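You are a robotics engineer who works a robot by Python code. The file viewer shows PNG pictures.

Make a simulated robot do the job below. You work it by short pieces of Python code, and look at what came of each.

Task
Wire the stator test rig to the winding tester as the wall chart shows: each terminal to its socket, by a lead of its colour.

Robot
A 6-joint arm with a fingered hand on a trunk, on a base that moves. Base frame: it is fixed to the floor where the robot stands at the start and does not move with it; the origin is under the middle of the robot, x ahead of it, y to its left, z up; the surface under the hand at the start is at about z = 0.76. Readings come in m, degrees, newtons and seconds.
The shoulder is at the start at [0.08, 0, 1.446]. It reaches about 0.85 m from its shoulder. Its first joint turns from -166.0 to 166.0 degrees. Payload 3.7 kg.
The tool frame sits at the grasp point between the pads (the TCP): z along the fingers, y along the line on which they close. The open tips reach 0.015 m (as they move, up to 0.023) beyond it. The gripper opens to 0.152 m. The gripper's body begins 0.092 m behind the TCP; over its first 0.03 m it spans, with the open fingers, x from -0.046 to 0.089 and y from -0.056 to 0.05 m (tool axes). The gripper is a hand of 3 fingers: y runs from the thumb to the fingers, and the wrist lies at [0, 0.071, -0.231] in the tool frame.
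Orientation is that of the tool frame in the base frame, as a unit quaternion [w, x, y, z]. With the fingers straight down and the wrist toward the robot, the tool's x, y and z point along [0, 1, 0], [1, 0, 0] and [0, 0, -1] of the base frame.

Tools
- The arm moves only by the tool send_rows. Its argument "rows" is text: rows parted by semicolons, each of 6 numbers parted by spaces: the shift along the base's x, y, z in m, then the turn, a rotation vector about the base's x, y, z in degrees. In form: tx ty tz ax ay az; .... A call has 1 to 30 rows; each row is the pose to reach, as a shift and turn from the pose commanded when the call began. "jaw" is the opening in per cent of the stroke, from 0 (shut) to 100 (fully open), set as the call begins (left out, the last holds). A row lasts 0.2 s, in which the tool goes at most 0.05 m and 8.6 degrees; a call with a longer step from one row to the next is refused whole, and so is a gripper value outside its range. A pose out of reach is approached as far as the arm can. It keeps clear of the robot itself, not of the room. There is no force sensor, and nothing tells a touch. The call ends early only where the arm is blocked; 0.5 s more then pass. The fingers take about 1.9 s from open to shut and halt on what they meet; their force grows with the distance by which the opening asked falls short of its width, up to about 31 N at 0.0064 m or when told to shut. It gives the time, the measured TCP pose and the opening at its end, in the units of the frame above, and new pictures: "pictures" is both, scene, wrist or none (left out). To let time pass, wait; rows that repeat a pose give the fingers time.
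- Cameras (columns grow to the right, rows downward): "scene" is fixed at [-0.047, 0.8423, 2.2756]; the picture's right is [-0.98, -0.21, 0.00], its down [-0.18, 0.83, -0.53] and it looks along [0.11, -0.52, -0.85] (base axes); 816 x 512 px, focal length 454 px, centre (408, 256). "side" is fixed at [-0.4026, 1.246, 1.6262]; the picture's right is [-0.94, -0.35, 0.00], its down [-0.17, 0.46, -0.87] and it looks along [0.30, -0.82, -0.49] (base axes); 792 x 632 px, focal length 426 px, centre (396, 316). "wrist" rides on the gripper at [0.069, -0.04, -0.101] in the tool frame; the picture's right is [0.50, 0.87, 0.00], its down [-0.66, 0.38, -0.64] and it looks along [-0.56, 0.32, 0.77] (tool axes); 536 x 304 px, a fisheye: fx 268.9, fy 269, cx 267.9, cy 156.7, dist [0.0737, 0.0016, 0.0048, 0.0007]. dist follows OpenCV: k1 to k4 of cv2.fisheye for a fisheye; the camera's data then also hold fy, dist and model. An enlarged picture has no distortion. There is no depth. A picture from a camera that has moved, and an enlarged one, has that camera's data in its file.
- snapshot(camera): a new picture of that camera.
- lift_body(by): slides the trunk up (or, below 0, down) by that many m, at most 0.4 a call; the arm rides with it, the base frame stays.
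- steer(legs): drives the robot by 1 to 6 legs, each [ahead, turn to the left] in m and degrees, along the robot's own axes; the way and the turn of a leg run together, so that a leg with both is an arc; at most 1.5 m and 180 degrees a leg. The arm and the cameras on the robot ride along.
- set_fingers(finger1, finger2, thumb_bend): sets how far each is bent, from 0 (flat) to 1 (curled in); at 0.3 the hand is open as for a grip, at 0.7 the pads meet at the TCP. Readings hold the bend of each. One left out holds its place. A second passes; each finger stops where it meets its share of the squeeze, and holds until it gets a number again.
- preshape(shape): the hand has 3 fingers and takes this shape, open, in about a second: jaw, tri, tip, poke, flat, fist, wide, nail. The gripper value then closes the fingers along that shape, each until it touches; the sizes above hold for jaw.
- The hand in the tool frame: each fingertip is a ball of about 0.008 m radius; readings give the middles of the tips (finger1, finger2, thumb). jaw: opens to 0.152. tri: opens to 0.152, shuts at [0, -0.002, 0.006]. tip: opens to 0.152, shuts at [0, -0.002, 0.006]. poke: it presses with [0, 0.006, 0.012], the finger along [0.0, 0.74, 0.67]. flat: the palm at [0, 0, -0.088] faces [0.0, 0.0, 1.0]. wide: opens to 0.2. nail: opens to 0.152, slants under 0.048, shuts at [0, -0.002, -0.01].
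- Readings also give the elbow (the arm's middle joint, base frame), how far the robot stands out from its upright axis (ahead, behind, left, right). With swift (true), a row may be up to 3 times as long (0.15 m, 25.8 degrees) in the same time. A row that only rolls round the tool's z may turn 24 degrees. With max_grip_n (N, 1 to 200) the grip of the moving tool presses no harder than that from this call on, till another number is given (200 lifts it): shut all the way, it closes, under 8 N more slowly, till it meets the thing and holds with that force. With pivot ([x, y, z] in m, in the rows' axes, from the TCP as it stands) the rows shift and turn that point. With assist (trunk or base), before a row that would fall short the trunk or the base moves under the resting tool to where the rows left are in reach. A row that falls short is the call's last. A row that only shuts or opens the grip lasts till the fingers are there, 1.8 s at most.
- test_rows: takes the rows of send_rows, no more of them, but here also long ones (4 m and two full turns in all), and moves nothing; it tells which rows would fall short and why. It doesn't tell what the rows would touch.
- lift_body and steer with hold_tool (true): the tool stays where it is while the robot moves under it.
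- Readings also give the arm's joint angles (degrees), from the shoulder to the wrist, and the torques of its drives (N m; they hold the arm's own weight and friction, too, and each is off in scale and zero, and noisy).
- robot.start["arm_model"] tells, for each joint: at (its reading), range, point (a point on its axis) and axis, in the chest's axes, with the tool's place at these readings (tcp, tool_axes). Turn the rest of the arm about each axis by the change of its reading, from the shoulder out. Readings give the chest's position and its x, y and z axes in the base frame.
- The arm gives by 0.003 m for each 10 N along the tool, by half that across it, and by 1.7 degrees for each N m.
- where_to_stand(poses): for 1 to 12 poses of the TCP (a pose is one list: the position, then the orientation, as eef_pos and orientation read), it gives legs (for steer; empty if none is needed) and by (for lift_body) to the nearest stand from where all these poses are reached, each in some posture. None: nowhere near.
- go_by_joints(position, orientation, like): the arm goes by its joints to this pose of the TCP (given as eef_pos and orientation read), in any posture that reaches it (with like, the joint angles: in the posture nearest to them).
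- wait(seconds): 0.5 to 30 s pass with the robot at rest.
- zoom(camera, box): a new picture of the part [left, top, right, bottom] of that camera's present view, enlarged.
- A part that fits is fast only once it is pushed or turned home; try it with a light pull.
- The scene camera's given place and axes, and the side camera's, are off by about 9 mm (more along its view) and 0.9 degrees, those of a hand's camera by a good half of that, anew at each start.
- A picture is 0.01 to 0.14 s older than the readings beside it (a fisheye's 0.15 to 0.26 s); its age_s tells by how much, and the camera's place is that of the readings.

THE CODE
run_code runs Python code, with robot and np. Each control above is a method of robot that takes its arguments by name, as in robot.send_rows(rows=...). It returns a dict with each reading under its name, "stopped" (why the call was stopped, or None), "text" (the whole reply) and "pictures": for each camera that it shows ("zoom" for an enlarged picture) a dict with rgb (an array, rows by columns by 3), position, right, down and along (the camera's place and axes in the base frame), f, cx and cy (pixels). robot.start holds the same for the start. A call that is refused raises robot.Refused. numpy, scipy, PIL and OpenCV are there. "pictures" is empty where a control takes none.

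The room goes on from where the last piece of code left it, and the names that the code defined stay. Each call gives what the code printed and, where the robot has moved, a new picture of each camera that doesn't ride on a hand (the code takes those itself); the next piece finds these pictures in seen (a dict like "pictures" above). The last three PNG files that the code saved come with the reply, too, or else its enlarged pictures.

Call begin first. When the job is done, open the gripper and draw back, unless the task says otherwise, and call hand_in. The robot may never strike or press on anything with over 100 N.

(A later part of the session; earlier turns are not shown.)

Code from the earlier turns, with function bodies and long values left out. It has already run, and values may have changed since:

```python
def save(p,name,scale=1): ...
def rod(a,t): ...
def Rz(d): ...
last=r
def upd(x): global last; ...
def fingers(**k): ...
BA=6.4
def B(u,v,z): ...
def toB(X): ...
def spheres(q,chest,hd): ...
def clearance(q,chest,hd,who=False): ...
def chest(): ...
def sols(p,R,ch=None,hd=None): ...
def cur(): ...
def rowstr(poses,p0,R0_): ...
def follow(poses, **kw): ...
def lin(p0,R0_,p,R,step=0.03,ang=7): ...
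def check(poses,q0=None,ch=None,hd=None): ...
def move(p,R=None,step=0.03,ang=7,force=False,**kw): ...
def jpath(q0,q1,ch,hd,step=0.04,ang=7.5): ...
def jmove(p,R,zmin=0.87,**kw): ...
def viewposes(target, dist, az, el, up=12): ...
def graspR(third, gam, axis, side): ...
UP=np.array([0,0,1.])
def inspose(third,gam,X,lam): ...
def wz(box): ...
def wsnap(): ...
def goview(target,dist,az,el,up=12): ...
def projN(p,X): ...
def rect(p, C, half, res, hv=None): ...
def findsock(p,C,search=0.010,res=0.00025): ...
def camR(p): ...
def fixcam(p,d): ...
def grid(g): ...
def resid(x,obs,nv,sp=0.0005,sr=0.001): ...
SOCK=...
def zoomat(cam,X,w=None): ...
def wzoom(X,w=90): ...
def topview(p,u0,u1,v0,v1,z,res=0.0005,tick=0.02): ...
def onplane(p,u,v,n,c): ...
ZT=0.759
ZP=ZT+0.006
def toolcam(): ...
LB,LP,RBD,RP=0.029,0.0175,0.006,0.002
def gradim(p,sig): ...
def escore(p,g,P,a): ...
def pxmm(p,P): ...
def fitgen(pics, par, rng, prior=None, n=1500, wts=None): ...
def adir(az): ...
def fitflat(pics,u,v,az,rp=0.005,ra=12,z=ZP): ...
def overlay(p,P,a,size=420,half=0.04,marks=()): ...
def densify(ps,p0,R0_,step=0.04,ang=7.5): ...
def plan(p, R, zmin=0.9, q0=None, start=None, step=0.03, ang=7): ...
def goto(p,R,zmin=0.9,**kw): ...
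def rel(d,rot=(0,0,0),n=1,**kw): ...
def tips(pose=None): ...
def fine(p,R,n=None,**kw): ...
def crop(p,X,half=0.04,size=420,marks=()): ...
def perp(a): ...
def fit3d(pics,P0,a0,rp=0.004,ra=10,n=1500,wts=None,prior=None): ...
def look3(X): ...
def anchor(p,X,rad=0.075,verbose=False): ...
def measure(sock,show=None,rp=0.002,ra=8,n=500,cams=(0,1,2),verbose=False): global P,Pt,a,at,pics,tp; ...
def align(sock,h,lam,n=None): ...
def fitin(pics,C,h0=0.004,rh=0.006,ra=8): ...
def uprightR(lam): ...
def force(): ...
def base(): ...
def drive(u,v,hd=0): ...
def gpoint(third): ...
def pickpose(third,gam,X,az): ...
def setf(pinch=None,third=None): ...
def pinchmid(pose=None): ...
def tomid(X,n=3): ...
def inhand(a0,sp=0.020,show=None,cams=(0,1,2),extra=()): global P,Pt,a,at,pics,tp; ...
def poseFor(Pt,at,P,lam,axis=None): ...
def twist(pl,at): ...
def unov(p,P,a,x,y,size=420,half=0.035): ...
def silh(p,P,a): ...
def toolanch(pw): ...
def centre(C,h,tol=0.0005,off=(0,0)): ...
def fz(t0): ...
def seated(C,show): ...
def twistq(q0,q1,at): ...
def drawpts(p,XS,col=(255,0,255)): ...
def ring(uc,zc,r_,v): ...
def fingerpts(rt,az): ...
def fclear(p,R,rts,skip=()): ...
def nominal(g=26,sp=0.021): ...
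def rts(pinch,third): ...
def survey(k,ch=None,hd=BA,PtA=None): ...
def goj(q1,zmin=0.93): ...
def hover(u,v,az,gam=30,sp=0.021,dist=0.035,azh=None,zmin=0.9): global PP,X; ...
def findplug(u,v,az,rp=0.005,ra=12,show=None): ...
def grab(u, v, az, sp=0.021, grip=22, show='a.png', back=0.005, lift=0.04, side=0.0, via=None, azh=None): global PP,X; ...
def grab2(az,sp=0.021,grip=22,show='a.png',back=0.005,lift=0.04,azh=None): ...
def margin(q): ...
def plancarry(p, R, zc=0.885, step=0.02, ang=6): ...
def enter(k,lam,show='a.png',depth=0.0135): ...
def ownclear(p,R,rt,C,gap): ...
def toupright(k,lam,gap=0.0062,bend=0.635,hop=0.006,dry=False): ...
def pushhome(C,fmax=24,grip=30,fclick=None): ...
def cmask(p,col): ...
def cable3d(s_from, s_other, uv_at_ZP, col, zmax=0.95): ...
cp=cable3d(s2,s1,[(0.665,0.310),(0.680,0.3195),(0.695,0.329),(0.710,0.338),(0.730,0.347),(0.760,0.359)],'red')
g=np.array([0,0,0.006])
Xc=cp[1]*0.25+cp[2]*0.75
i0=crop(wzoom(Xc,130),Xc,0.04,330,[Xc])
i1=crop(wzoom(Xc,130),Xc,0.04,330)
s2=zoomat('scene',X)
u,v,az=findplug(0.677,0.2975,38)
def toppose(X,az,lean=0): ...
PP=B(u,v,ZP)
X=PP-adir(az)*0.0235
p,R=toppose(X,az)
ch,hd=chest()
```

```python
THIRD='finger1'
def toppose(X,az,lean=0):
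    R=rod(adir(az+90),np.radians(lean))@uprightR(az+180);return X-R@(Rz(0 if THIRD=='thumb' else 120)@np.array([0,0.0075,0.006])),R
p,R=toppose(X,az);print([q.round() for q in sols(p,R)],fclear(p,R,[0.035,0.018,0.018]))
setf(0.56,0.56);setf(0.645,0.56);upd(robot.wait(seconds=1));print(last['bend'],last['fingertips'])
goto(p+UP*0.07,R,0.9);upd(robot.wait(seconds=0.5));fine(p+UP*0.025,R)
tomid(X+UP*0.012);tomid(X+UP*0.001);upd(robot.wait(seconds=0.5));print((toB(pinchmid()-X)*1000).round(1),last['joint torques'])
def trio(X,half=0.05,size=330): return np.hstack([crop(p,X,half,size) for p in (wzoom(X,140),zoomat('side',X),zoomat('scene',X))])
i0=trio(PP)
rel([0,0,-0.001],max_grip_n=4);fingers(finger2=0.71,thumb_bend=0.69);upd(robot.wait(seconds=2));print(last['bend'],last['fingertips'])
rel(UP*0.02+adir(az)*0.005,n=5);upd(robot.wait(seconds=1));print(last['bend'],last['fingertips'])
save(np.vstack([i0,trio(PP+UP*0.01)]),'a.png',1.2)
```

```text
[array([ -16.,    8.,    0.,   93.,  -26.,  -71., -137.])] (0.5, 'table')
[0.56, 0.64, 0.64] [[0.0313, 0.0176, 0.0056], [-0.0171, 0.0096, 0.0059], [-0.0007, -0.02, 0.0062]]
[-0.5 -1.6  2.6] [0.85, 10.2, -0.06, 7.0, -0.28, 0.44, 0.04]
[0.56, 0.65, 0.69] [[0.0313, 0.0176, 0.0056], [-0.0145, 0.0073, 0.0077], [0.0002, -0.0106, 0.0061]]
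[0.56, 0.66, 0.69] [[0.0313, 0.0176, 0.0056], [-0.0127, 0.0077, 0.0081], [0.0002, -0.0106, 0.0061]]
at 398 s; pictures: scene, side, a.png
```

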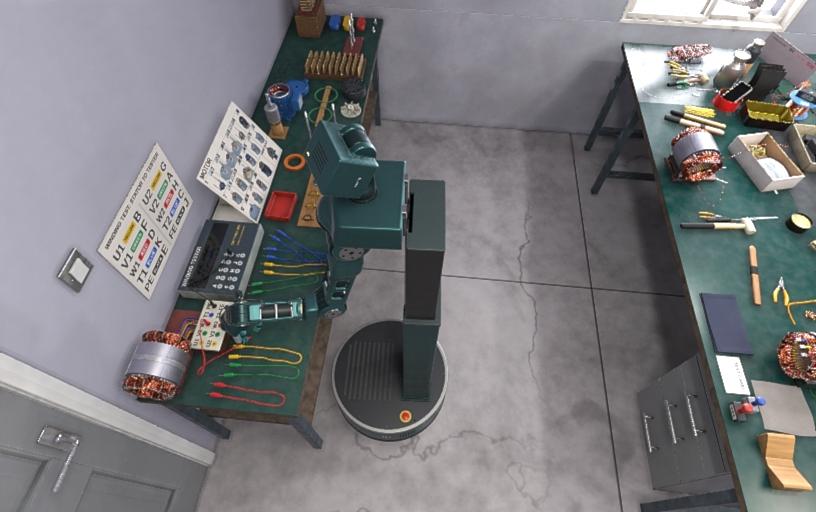

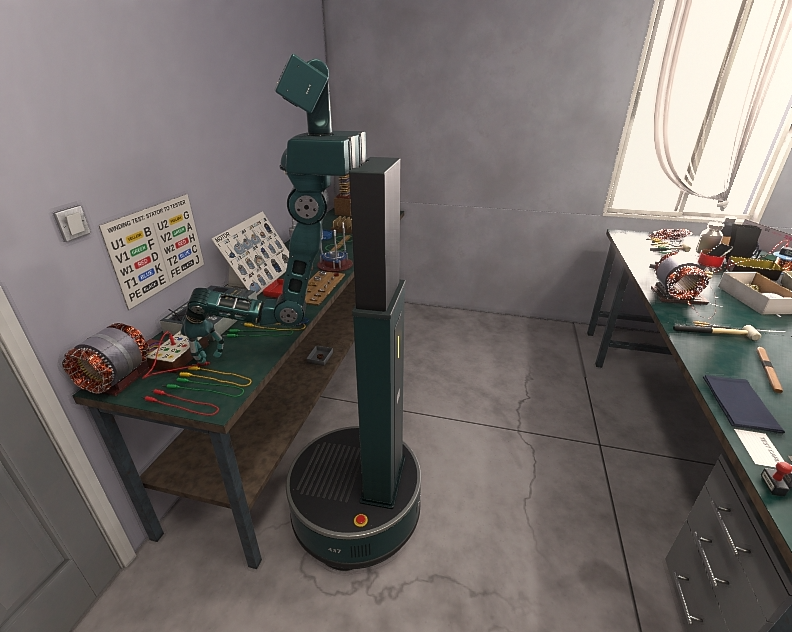

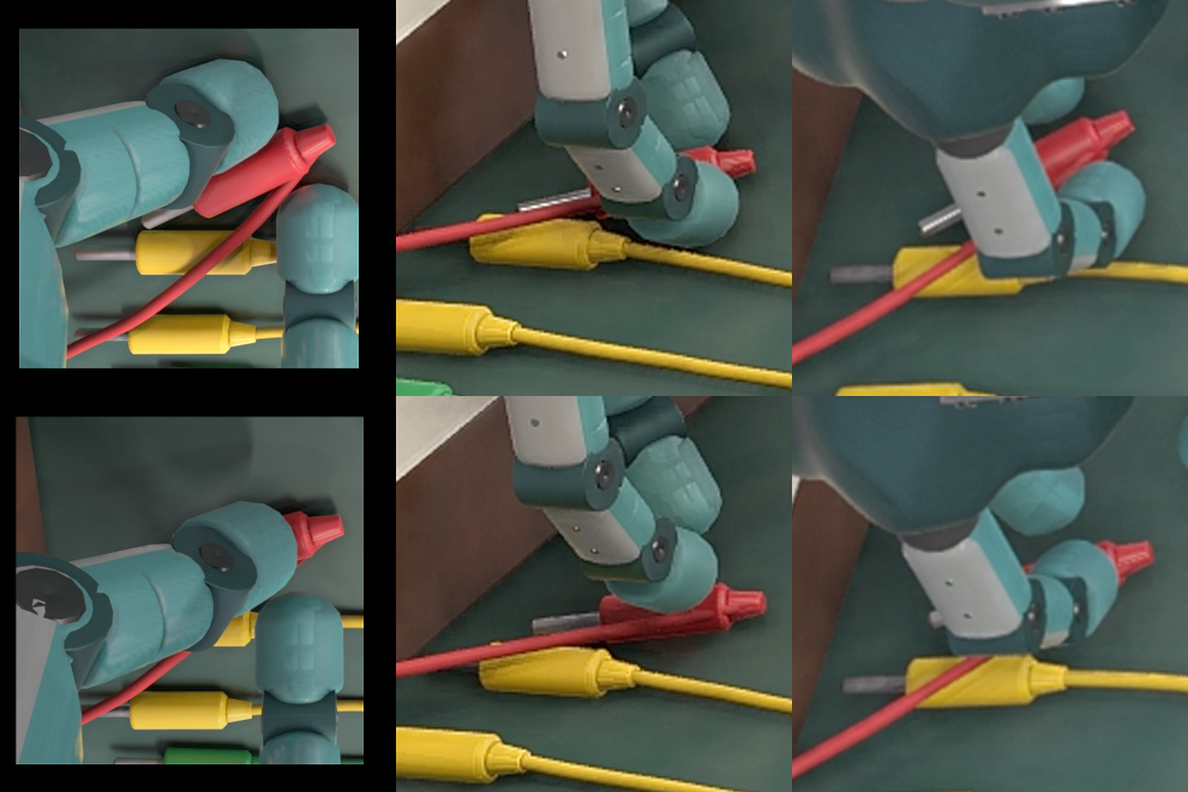

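```python
rel(UP*0.03,n=2);setf(0.56,0.56);setf(0.645,0.56)
rel(B(0.0,-0.05,0.02),n=3);upd(robot.wait(seconds=0.5))
u,v,az=findplug(0.672,0.295,36,show='a.png')
```

```text
plug [ 0.6774  0.2953 25.2981  0.6846]
at 403 s; pictures: scene, side, a.png
```

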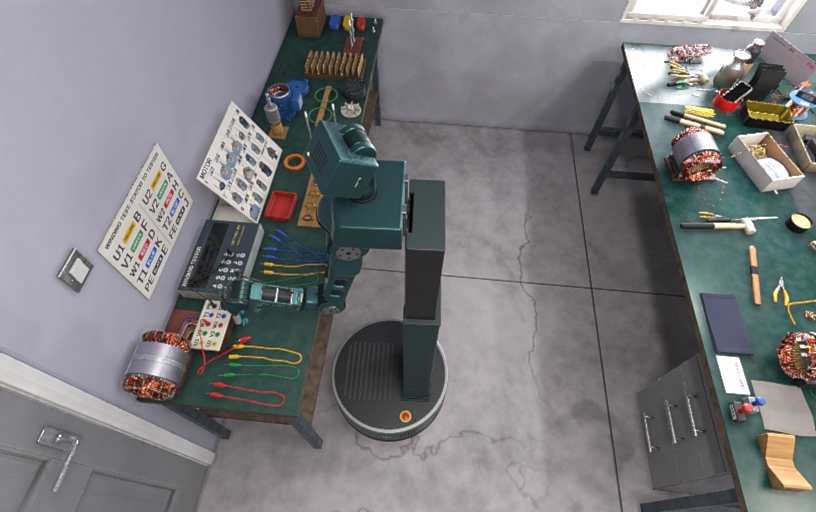

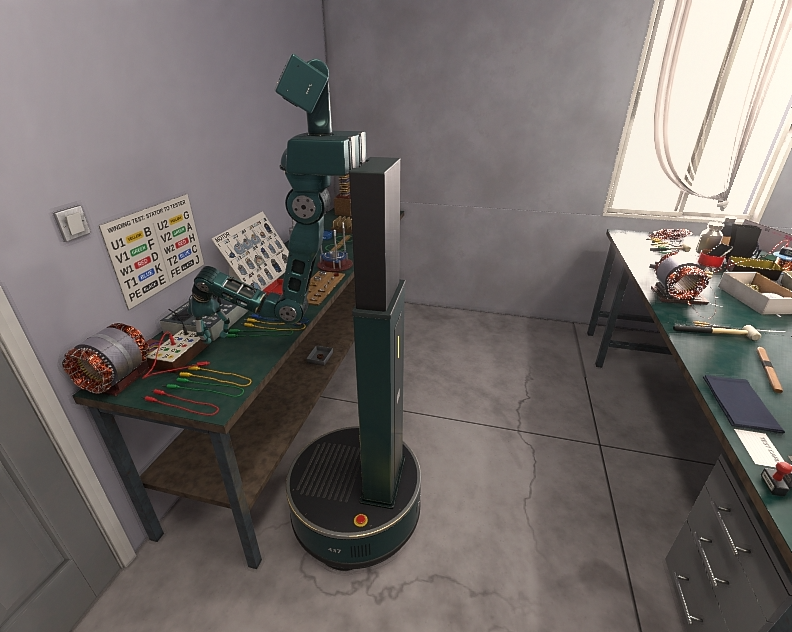

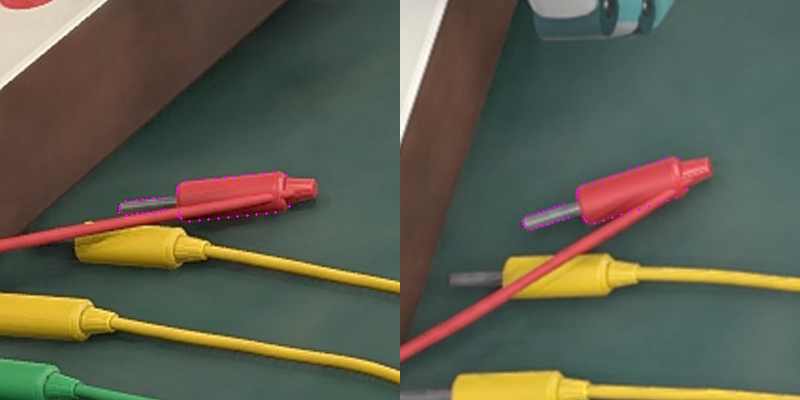

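```python
PP=B(u,v,ZP);X=PP-adir(az)*0.017;X[2]=ZT+0.0095
p,R=toppose(X,az+5);print([q.round() for q in sols(p,R)],fclear(p,R,[0.035,0.018,0.018]))
upd(robot.wait(seconds=0.5));fine(p+UP*0.04,R)
tomid(X+UP*0.014);tomid(X+UP*0.001);upd(robot.wait(seconds=0.5));print((toB(pinchmid()-X)*1000).round(1),last['joint torques'])
rel([0,0,-0.003],max_grip_n=20);upd(robot.wait(seconds=0.5));print((toB(pinchmid()-X)*1000).round(1));i0=trio(PP)
fingers(finger2=0.715,thumb_bend=0.685);upd(robot.wait(seconds=0.5));print(last['bend'],last['fingertips'])
rel(UP*0.02,n=5);upd(robot.wait(seconds=0.5));print(last['bend'],last['fingertips'])
save(np.vstack([i0,trio(PP+UP*0.01)]),'a.png',1.1)
```

```text
[array([ -18.,   10.,    0.,   90.,  -31.,  -75., -129.])] (0.5, 'table')
[ 1.6 -1.7  0.8] [0.73, 10.58, -0.08, 5.49, -0.1, 0.36, 0.09]
[ 0.6 -0.4  0.5]
[0.56, 0.67, 0.7] [[0.0298, 0.0168, 0.006], [-0.0111, 0.0069, 0.0072], [-0.0007, -0.0122, 0.0076]]
[0.56, 0.71, 0.68] [[0.0298, 0.0168, 0.006], [-0.0058, 0.0031, 0.0059], [0.0, -0.013, 0.006]]
at 415 s; pictures: scene, side, a.png
```

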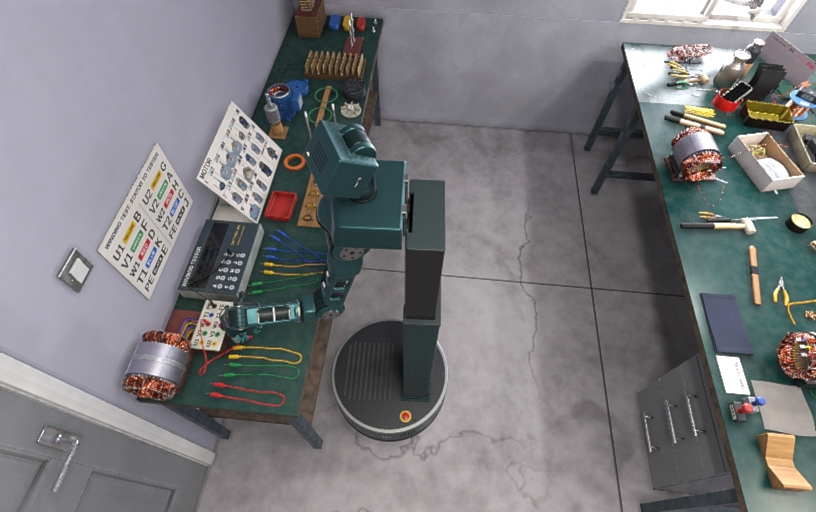

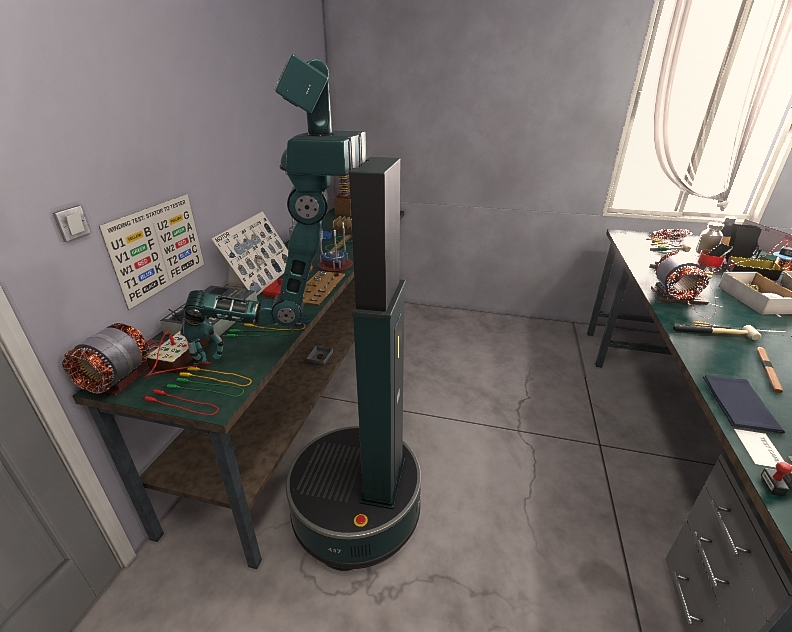

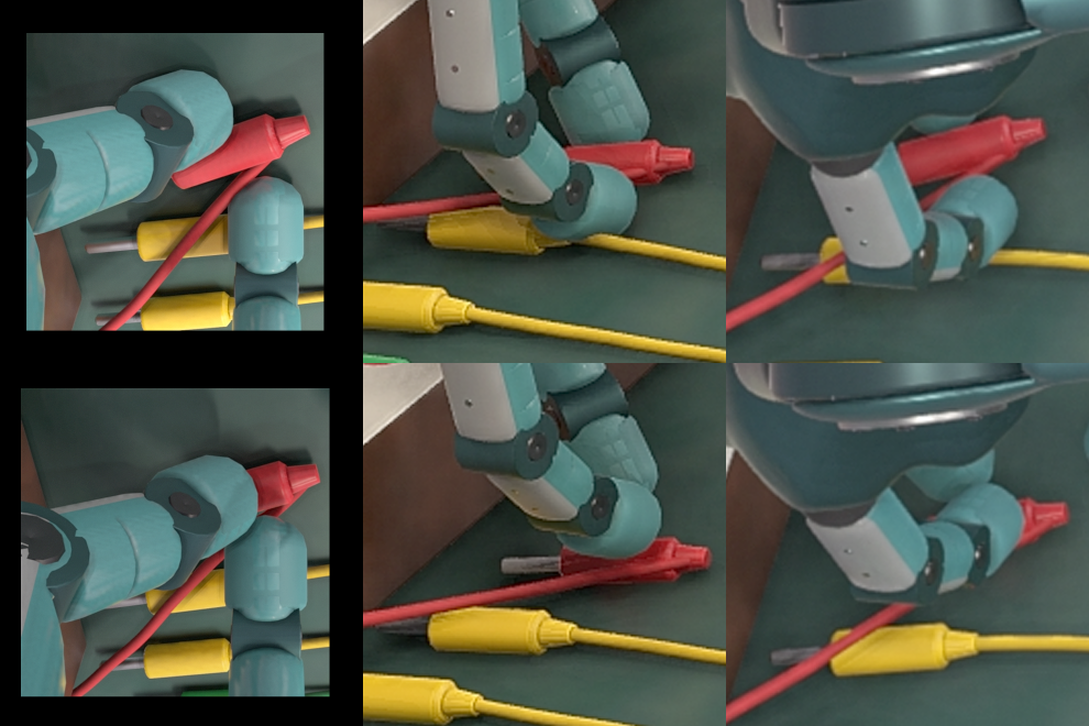

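```python
rel(UP*0.03,n=2);setf(0.56,0.56)
rel(B(0.0,-0.07,0.03),n=3);upd(robot.wait(seconds=0.5))
u,v,az=findplug(0.676,0.288,18,0.008,20)
s2=zoomat('scene',B(0.68,0.3,0.765));save(topview(s2,0.61,0.73,0.22,0.38,ZP,0.00025,0.01),'b.png')
```

```text
plug [ 0.6768  0.2897 18.4146  0.7087]
at 418 s; pictures: scene, side, b.png
```

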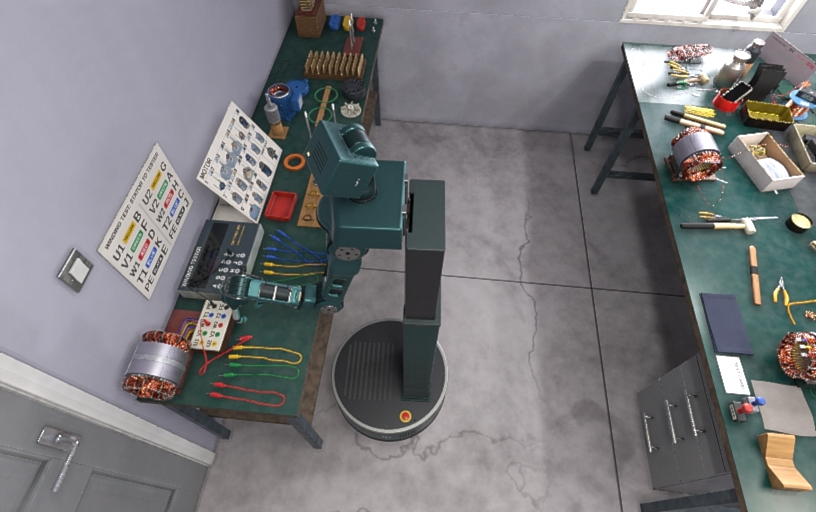

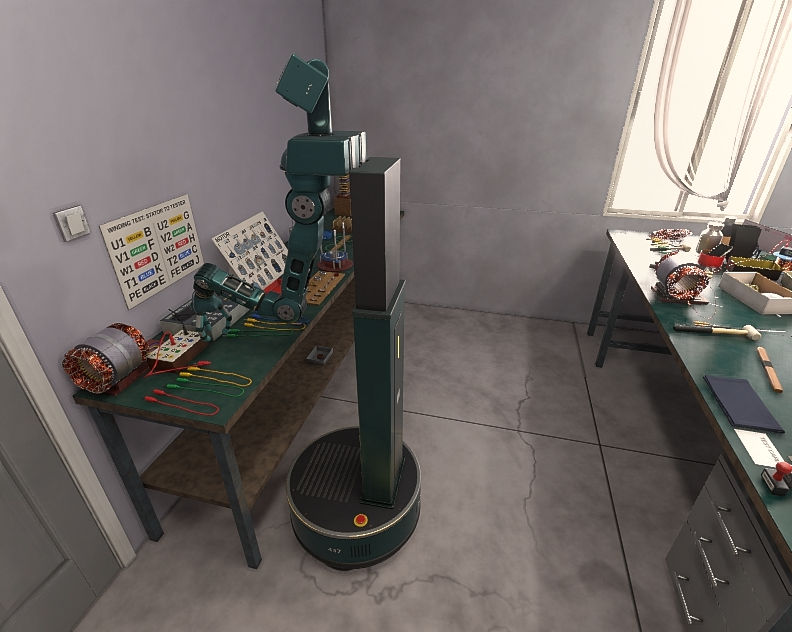

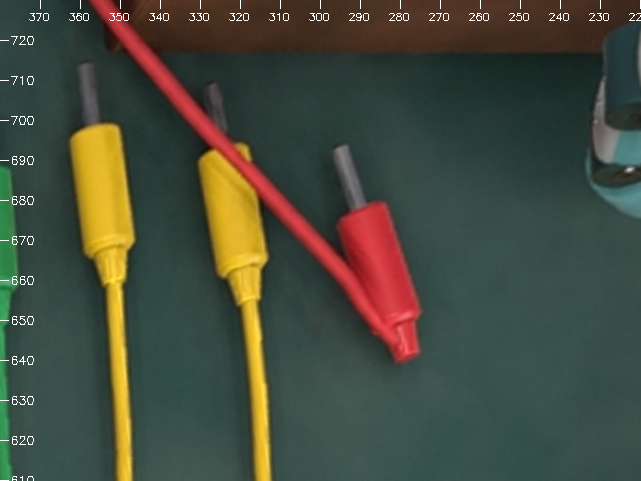

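```python
rel(B(-0.03,0,0.04),n=3)
x=upd(robot.preshape(shape='poke'));print(x['bend'],x['fingertips'])
def pokepose(X,az,gam=52):
    R,_=graspR('thumb',gam,adir(az),UP);return X-R@np.array(last['fingertips'][2]),R
def poketip(): return tips()[2]
Xp=B(0.684,0.3055,ZT+0.012)
p,R=pokepose(Xp,-10);print([q.round() for q in sols(p,R)])
goto(p+UP*0.08,R,0.9);upd(robot.wait(seconds=0.5));fine(p+UP*0.03,R);upd(robot.wait(seconds=0.5));print(toB(poketip()-Xp)*1000)
T=poketip();save(np.hstack([crop(p_,T,0.06,400,[T,Xp]) for p_ in (wzoom(T,140),zoomat('side',T),zoomat('scene',T))]),'a.png')
```

```text
[0.78, 0.78, 0.94] [[0.0146, 0.0089, -0.0314], [-0.0163, 0.0091, -0.0321], [-0.0004, 0.0073, 0.004]]
[array([-29.,  -2.,   0.,  87., -78., -42., -95.]), array([-29.,  -2.,   0.,  87., 102.,  42.,  85.])]
[ 7.9914 -1.5334 33.7562]
at 426 s; pictures: scene, side, a.png
```

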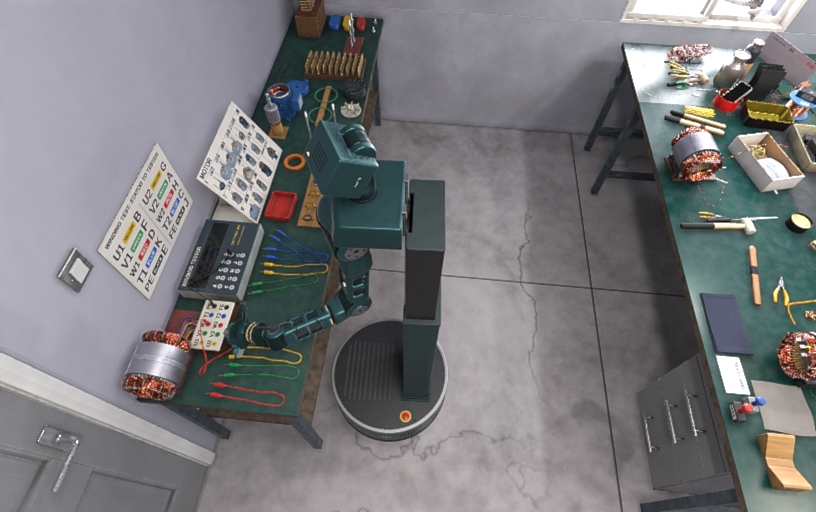

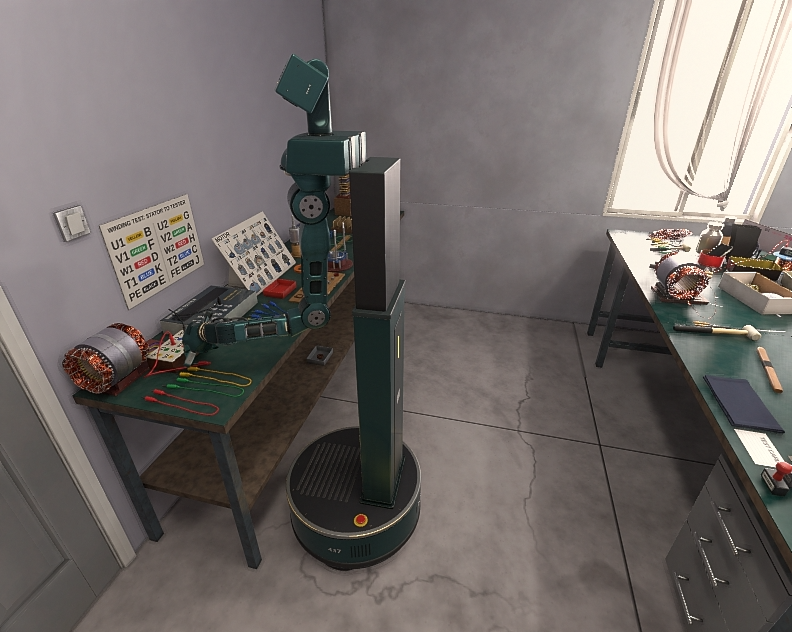

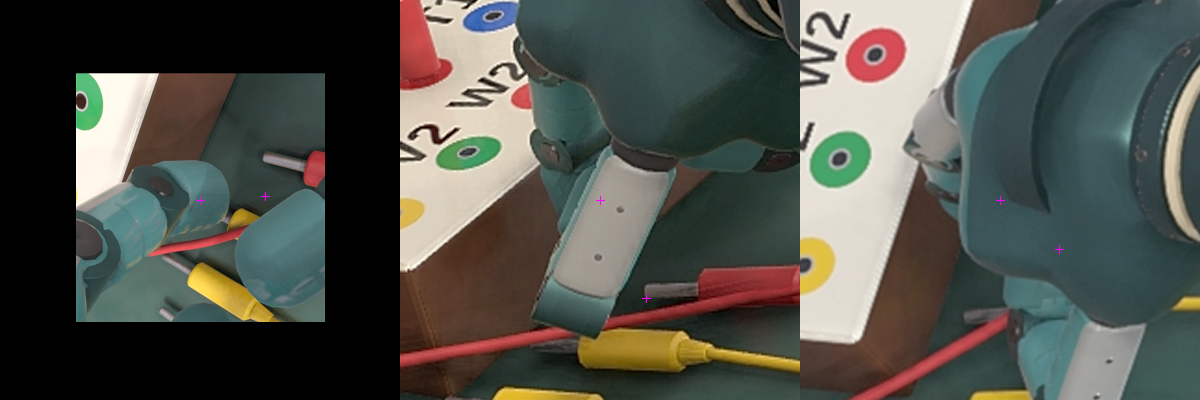

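```python
upd(robot.wait(seconds=0.5));print(last['fingertips'])
rel(Xp+UP*0.014-poketip(),n=3);upd(robot.wait(seconds=0.5));rel(Xp+B(0,-0.002,0)-poketip(),n=3);upd(robot.wait(seconds=0.5));print(toB(poketip()-Xp)*1000,last['joint torques'])
rel(B(-0.006,-0.036,0),n=9);upd(robot.wait(seconds=0.5));print(toB(poketip()-Xp)*1000,last['joint torques'])
rel(B(0,0.003,0.002));rel(UP*0.07,n=4);rel(B(-0.02,-0.10,0.0),n=4);upd(robot.wait(seconds=0.5))
s2=zoomat('scene',B(0.68,0.3,0.765));save(topview(s2,0.61,0.73,0.22,0.38,ZP,0.00025,0.01),'b.png')
```

```text
[[0.0169, 0.0101, -0.0341], [-0.0168, 0.0096, -0.0347], [0.0003, -0.0005, 0.0063]]
[ 0.47   -1.9596  0.7697] [0.86, 6.91, -0.11, 7.16, -0.65, 0.15, 0.06]
[ -5.6832 -37.0997  -0.1947] [0.78, 5.35, -0.16, 7.02, -0.57, 0.17, 0.05]
at 436 s; pictures: scene, side, b.png
```

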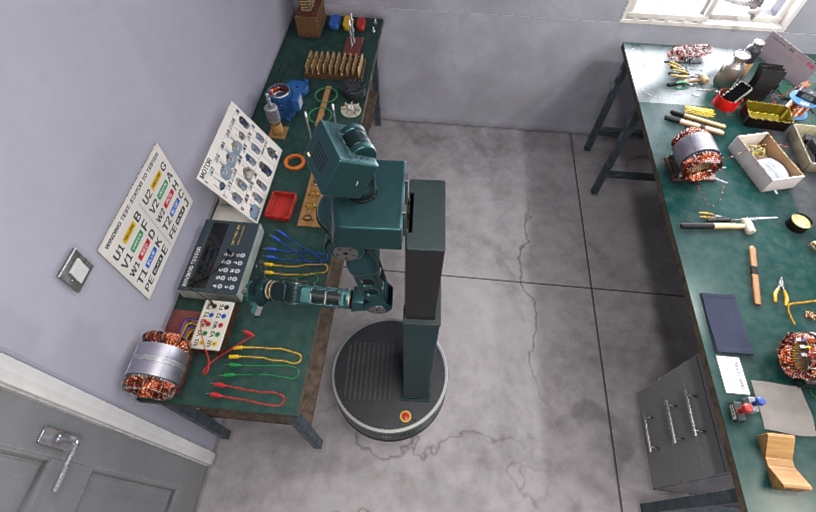

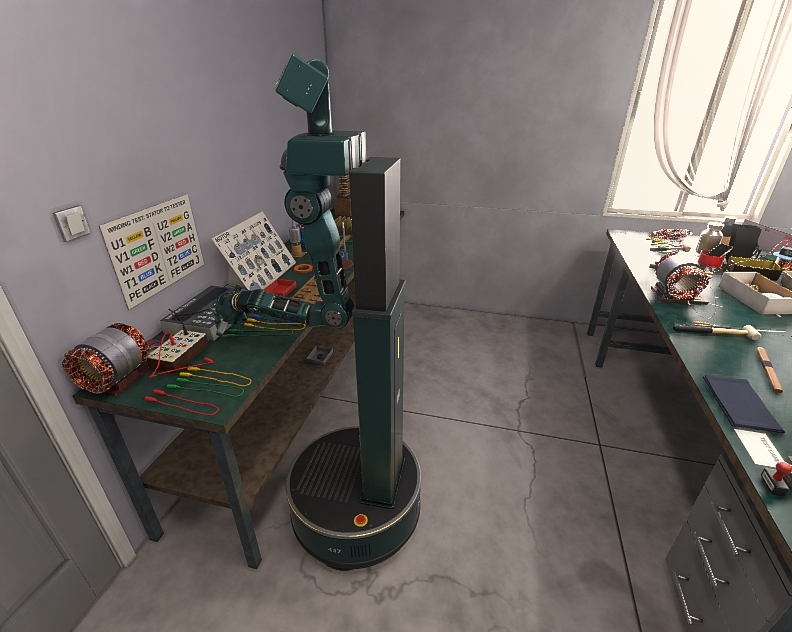

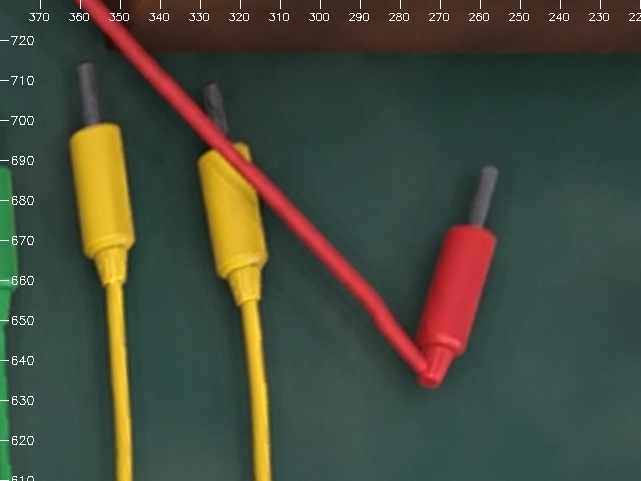

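```python
def poke(path,az=-10,h=0.012,gam=52,zmin=0.86):
    Xp=B(*path[0],ZT+h);p,R=pokepose(Xp,az,gam)
    goto(p+UP*0.04,R,zmin);upd(robot.wait(seconds=0.5));rel(Xp+UP*0.014-poketip(),n=3);upd(robot.wait(seconds=0.5));rel(Xp-poketip(),n=3);upd(robot.wait(seconds=0.5))
    e=poketip()-Xp;print('poke start',(toB(e)*1000).round(1))
    if e[2]>0.005: rel(UP*0.02);raise Exception('poke stopped high')
    for a_,b_ in zip(path[:-1],path[1:]):
        d=B(b_[0]-a_[0],b_[1]-a_[1],0);rel(d,n=int(np.linalg.norm(d)/0.005)+1)
    rel(-d/np.linalg.norm(d)*0.003+UP*0.002);rel(UP*0.06,n=4)
poke([(0.682,0.281),(0.680,0.262),(0.672,0.246)])
rel(B(0.0,-0.08,0.02),n=4);upd(robot.wait(seconds=0.5))
s2=zoomat('scene',B(0.68,0.3,0.765));save(topview(s2,0.60,0.72,0.20,0.36,ZP,0.00025,0.01),'b.png')
```

```text
poke start [0.9 0.2 2. ]
at 447 s; pictures: scene, side, b.png
```

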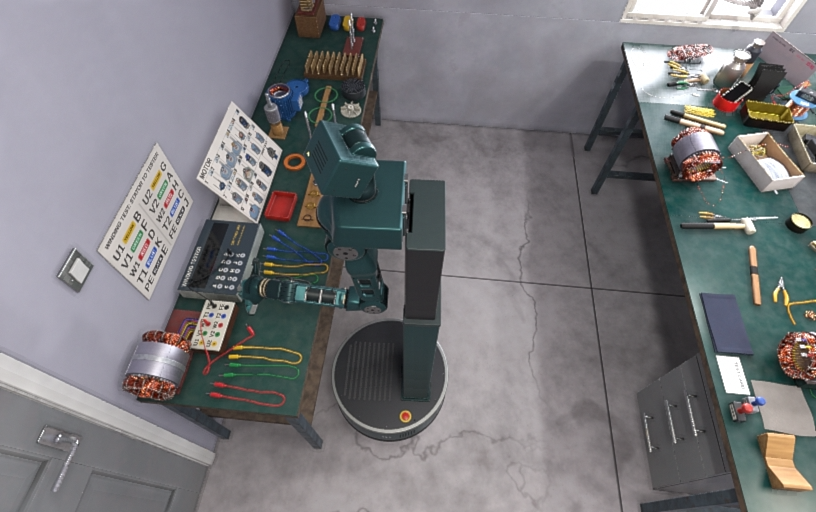

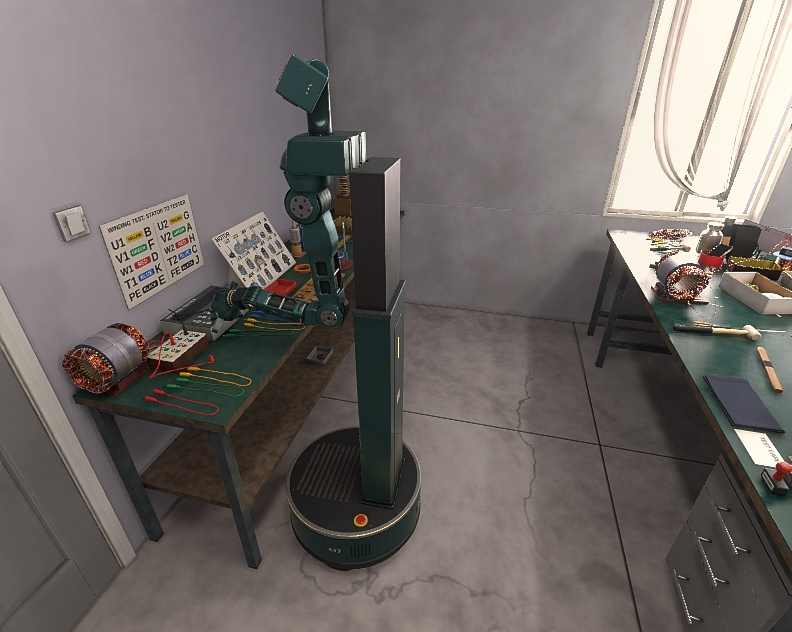

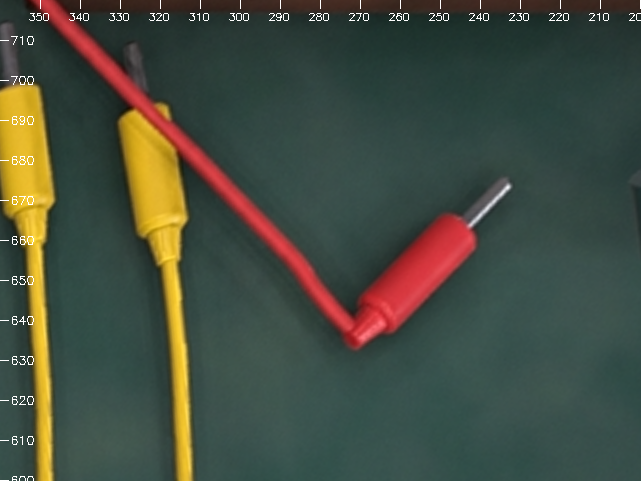

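```python
THIRD='thumb'
u,v,az=findplug(0.6635,0.244,-44)
def stand(k,lamo,lamu,pick,gam=30,vs=np.arange(-0.25,0.36,0.05),ub=0.178,top=6):
    Pn,an=nominal(28);out=[]
    Xg=B(pick[0],pick[1],ZT+0.0105)-adir(pick[2])*0.02
    for vb in vs:
      for zt in (1.2,1.24,1.28,1.32,1.36,1.4):
        ch=B(ub,vb,zt);ms=[];tw=None
        po=poseFor(Pn,an,SOCK[k]+UP*0.008,lamo);pu=(SOCK[k]+UP*0.03,uprightR(lamu));pk=pickpose(THIRD,gam,Xg,pick[2])
        def best(p,R,dzs):
            r_=[]
            for dz in dzs:
                c=[q for q in sols(p+UP*dz,R,ch,BA) if clearance(q,ch,BA)>0.005 and q[5]<0]
                if not c: return -1,None
                q=max(c,key=margin);r_.append(margin(q))
            return min(r_),q
        m1,q1=best(*pk,(0.05,0));m2,q2=best(*po,(0.04,0));m3,q3=best(*pu,(0.06,0))
        if min(m1,m2,m3)>0: out.append((round(min(m1,m2,m3)),round(vb,2),zt,[round(m1),round(m2),round(m3)],round(twistq(q1,q2,an))))
    out.sort(key=lambda x:-x[0]+0.1*max(0,abs(x[4])-110));print(k,lamo,lamu,out[:top])
for lo,lu in ((237,240),(237,300),(303,300)): stand('D',lo,lu,(u,v,az))
survey('D',B(0.178,0.1,1.28))
```

```text
plug [  0.6622   0.2455 -44.5466   0.6493]
D 237 240 [(3, np.float64(0.25), 1.2, [20, 3, 4], 52), (2, np.float64(0.15), 1.28, [16, 2, 2], 45), (1, np.float64(0.2), 1.24, [24, 1, 2], 49)]
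D 237 300 [(15, np.float64(0.2), 1.32, [20, 15, 34], 43), (9, np.float64(0.15), 1.32, [11, 9, 30], 40), (9, np.float64(0.25), 1.24, [20, 9, 27], 50), (9, np.float64(0.25), 1.28, [21, 9, 29], 48), (8, np.float64(0.2), 1.28, [22, 8, 28], 46), (3, np.float64(0.25), 1.2, [20, 3, 22], 52)]
D 303 300 [(13, np.float64(0.1), 1.24, [13, 15, 16], -15), (11, np.float64(0.1), 1.2, [14, 14, 11], -12), (10, np.float64(0.15), 1.2, [20, 10, 14], -11), (8, np.float64(0.05), 1.2, [10, 10, 8], -14), (8, np.float64(0.05), 1.24, [8, 16, 13], -17), (6, np.float64(-0.0), 1.2, [6, 8, 6], -17)]
D 210 obl (1.9, 'E') - | up (14.1, 'tester') -
D 225 obl (7.1, 'E') - | up (8.1, 'E') 2(j4 23)
D 240 obl (1.3, 'E') 0(j4 67) | up (1.4, 'E') 2(j4 40)
D 255 obl (-7.1, 'E') 7(j4 61) | up (-5.0, 'E') 6(j4 51)
D 270 obl (-15.2, 'E') 13(j4 55) | up (-8.4, 'E') 12(j4 61)
D 285 obl (-7.2, 'E') 20(j4 47) | up (-5.1, 'E') 19(j4 68)
D 300 obl (1.2, 'E') 20(j4 40) | up (1.3, 'E') 25(j4 75)
D 315 obl (7.2, 'E') 12(j4 32) | up (8.0, 'E') 28(j4 79)
D 330 obl (1.9, 'E') 3(j4 23) | up (14.1, 'tester') 13(j4 83)
at 447 s; pictures: 961_zoom.png, 962_zoom.png
```

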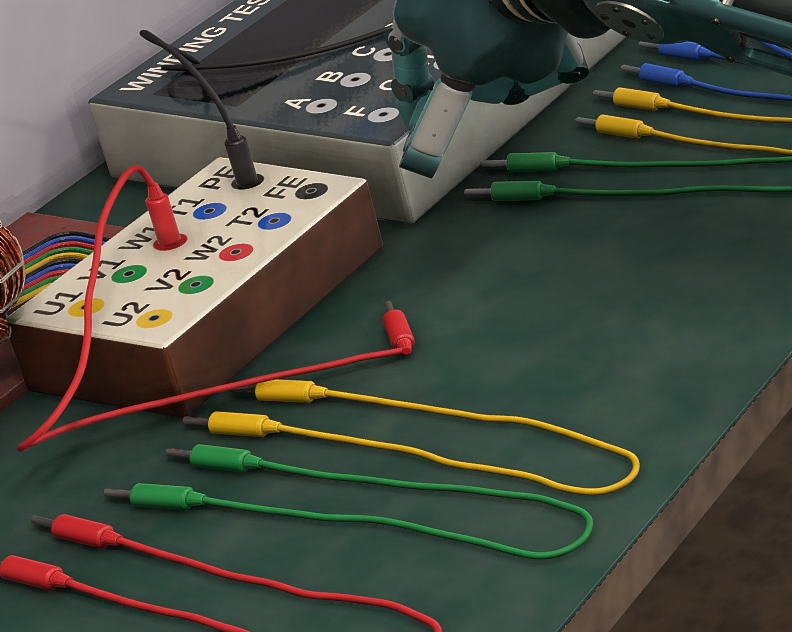

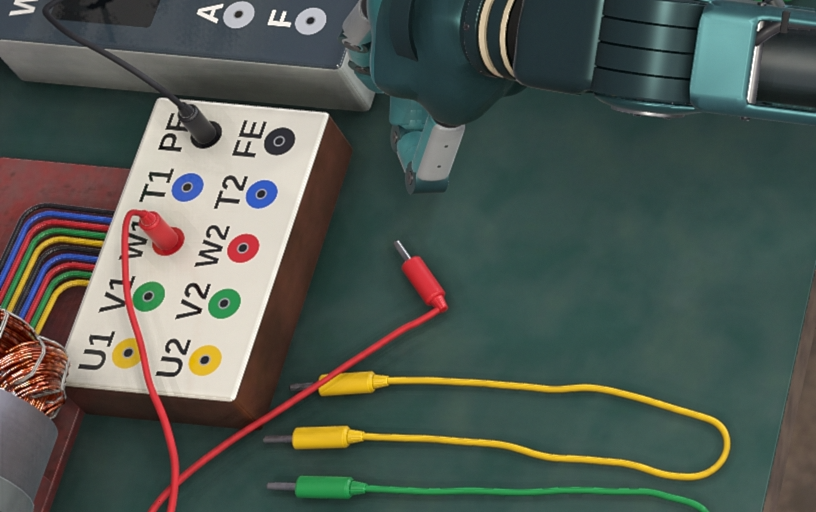

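```python
def grab(u,v,az,sp=0.021,grip=22,show='a.png',back=0.005,lift=0.04,side=0.0,via=None,azh=None):
    global X,PP
    PP=B(u,v,ZP);X=PP-adir(az)*sp;X[2]=ZT+0.0105;Y=X+adir(az+90)*side
    tomid(Y+UP*0.014+(0 if via is None else via));tomid(Y+UP*0.002,3);upd(robot.wait(seconds=0.5));e=X-np.mean([pinchmid(),pinchmid(cur())],0);print('at',(toB(-e)*1000).round(1))
    if e[2]<-0.0045:
        upd(robot.wait(seconds=1));e=X-np.mean([pinchmid(),pinchmid(cur())],0)
    if e[2]<-0.0045:
        rel(UP*0.006);save(np.hstack([overlay(p,PP,adir(az),400,0.05) for p in [wzoom(PP,130),zoomat('side',X),zoomat('scene',X)]]),show);raise Exception('stopped high')
    grab2(az,sp,grip,show,back,lift,azh)
rel(B(-0.02,0.06,0.03),n=4)
upd(robot.preshape(shape='tip'));setf(0.65,0.6)
hover(u,v,az,zmin=0.87)
grab(u,v,az,sp=0.021);save(zoomat('side',X+UP*0.02),'b.png')
```

```text
hover q [-46.2, 7.2, 0.0, 63.7, -98.4, -96.8, -71.8] [array([-44.,  14.,   0.,  46., -98., -96., -61.])]
at [0.3 0.8 2.8]
down [ 0.5  3.  -0.5]
[0.67, 0.67, 0.6] [[0.0102, 0.0053, 0.0081], [-0.011, 0.0054, 0.0081], [-0.0001, -0.0267, 0.0062]] [ 3.5 -1.4  1.9]
[0.67, 0.67, 0.6] [[0.0102, 0.0053, 0.0081], [-0.011, 0.0054, 0.0081], [-0.0001, -0.0267, 0.0062]]
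inhand sc 0.30 gamma 28.7 sp 20.3 off 7.7 [-0.002   0.0025  0.0295] [-0.0747 -0.4742  0.8772]
at 464 s; pictures: scene, side, a.png, b.png
```

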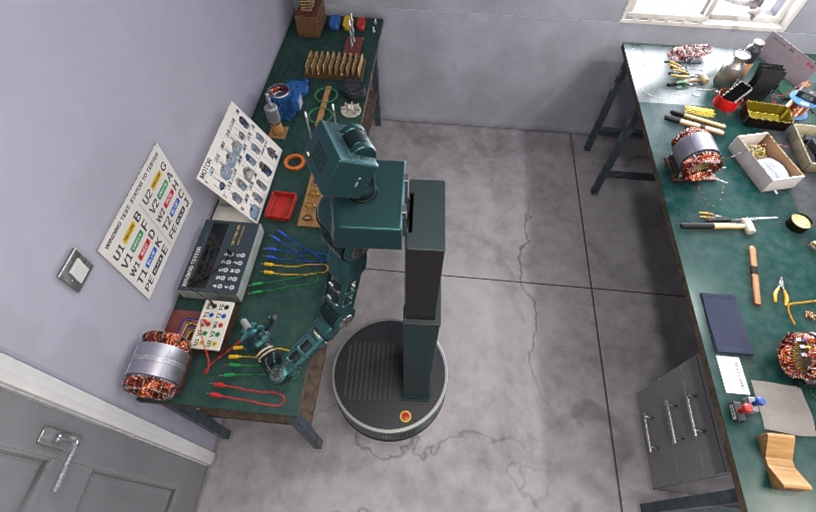

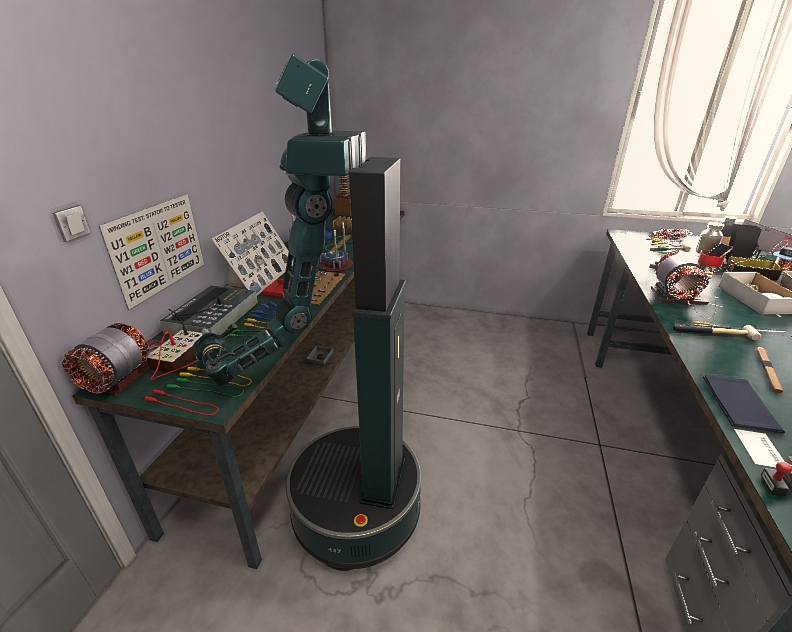

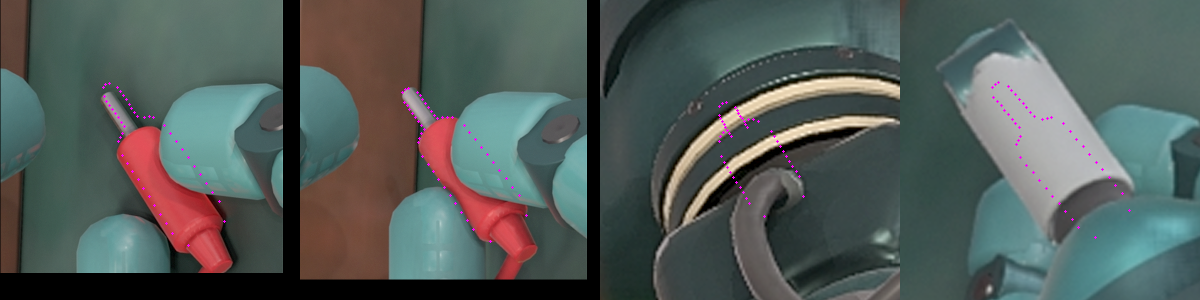

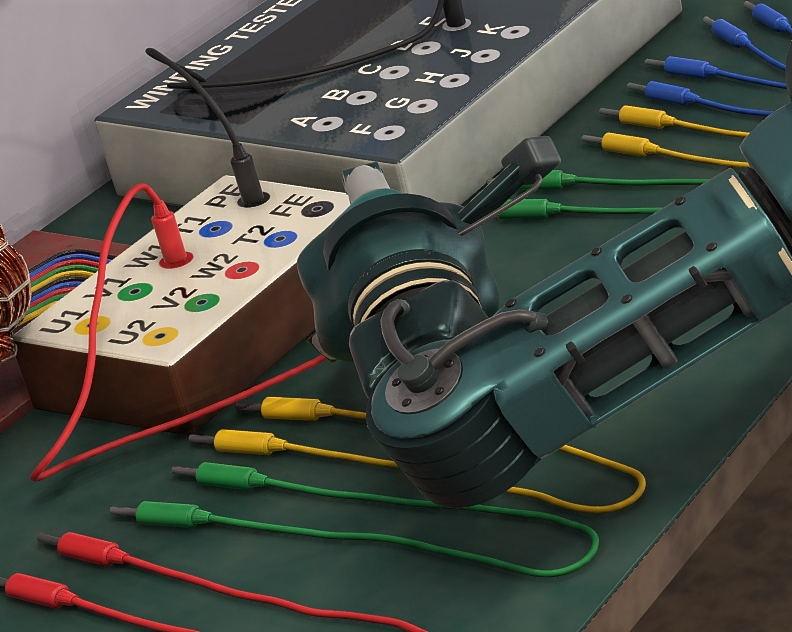

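```python
Pt=np.array([-0.0008,0.0015,0.028]);at=np.array([0,-0.48,0.877]);at/=np.linalg.norm(at)
setf(None,0.64)
p,R=poseFor(Pt,at,B(0.745,-0.06,0.885),232)
follow(plancarry(p,R,0.92));upd(robot.wait(seconds=0.5));i1=zoomat('side',B(0.77,0.14,0.86),170)
p,R=poseFor(Pt,at,SOCK['D']+UP*(LP+0.045),232);move(p,R,step=0.015)
p,R=poseFor(Pt,at,SOCK['D']+UP*(LP+0.016),232);move(p,R,step=0.015)
measure('D','a.png',rp=0.003,ra=10,n=1000);print(last['fingertips']);i2=zoomat('side',B(0.77,0.14,0.86),170)
save(np.hstack([i1['rgb'][100:550],i2['rgb'][100:550]]),'b.png',0.9)
```

```text
carry twist 65 {'ok': np.True_, 'margin': np.float64(4.2), 'clear': (0.08646321132650131, 'table', 0), 'jump': 8, 'q': array([  36.6,   48.3,    0. ,   55.1,  -11.6, -104. ,  -88.6])}
D tip [-2.6  0.4 17.9] tilt [-5.8  0.6] sc 0.15 moved 2.1mm 5.4deg [2, 7, 6] [0.7, 0.7, 0.63]
[[0.0063, 0.0053, 0.006], [-0.0069, 0.0037, 0.0064], [-0.0005, -0.0202, 0.0063]]
at 475 s; pictures: scene, side, a.png, b.png
```

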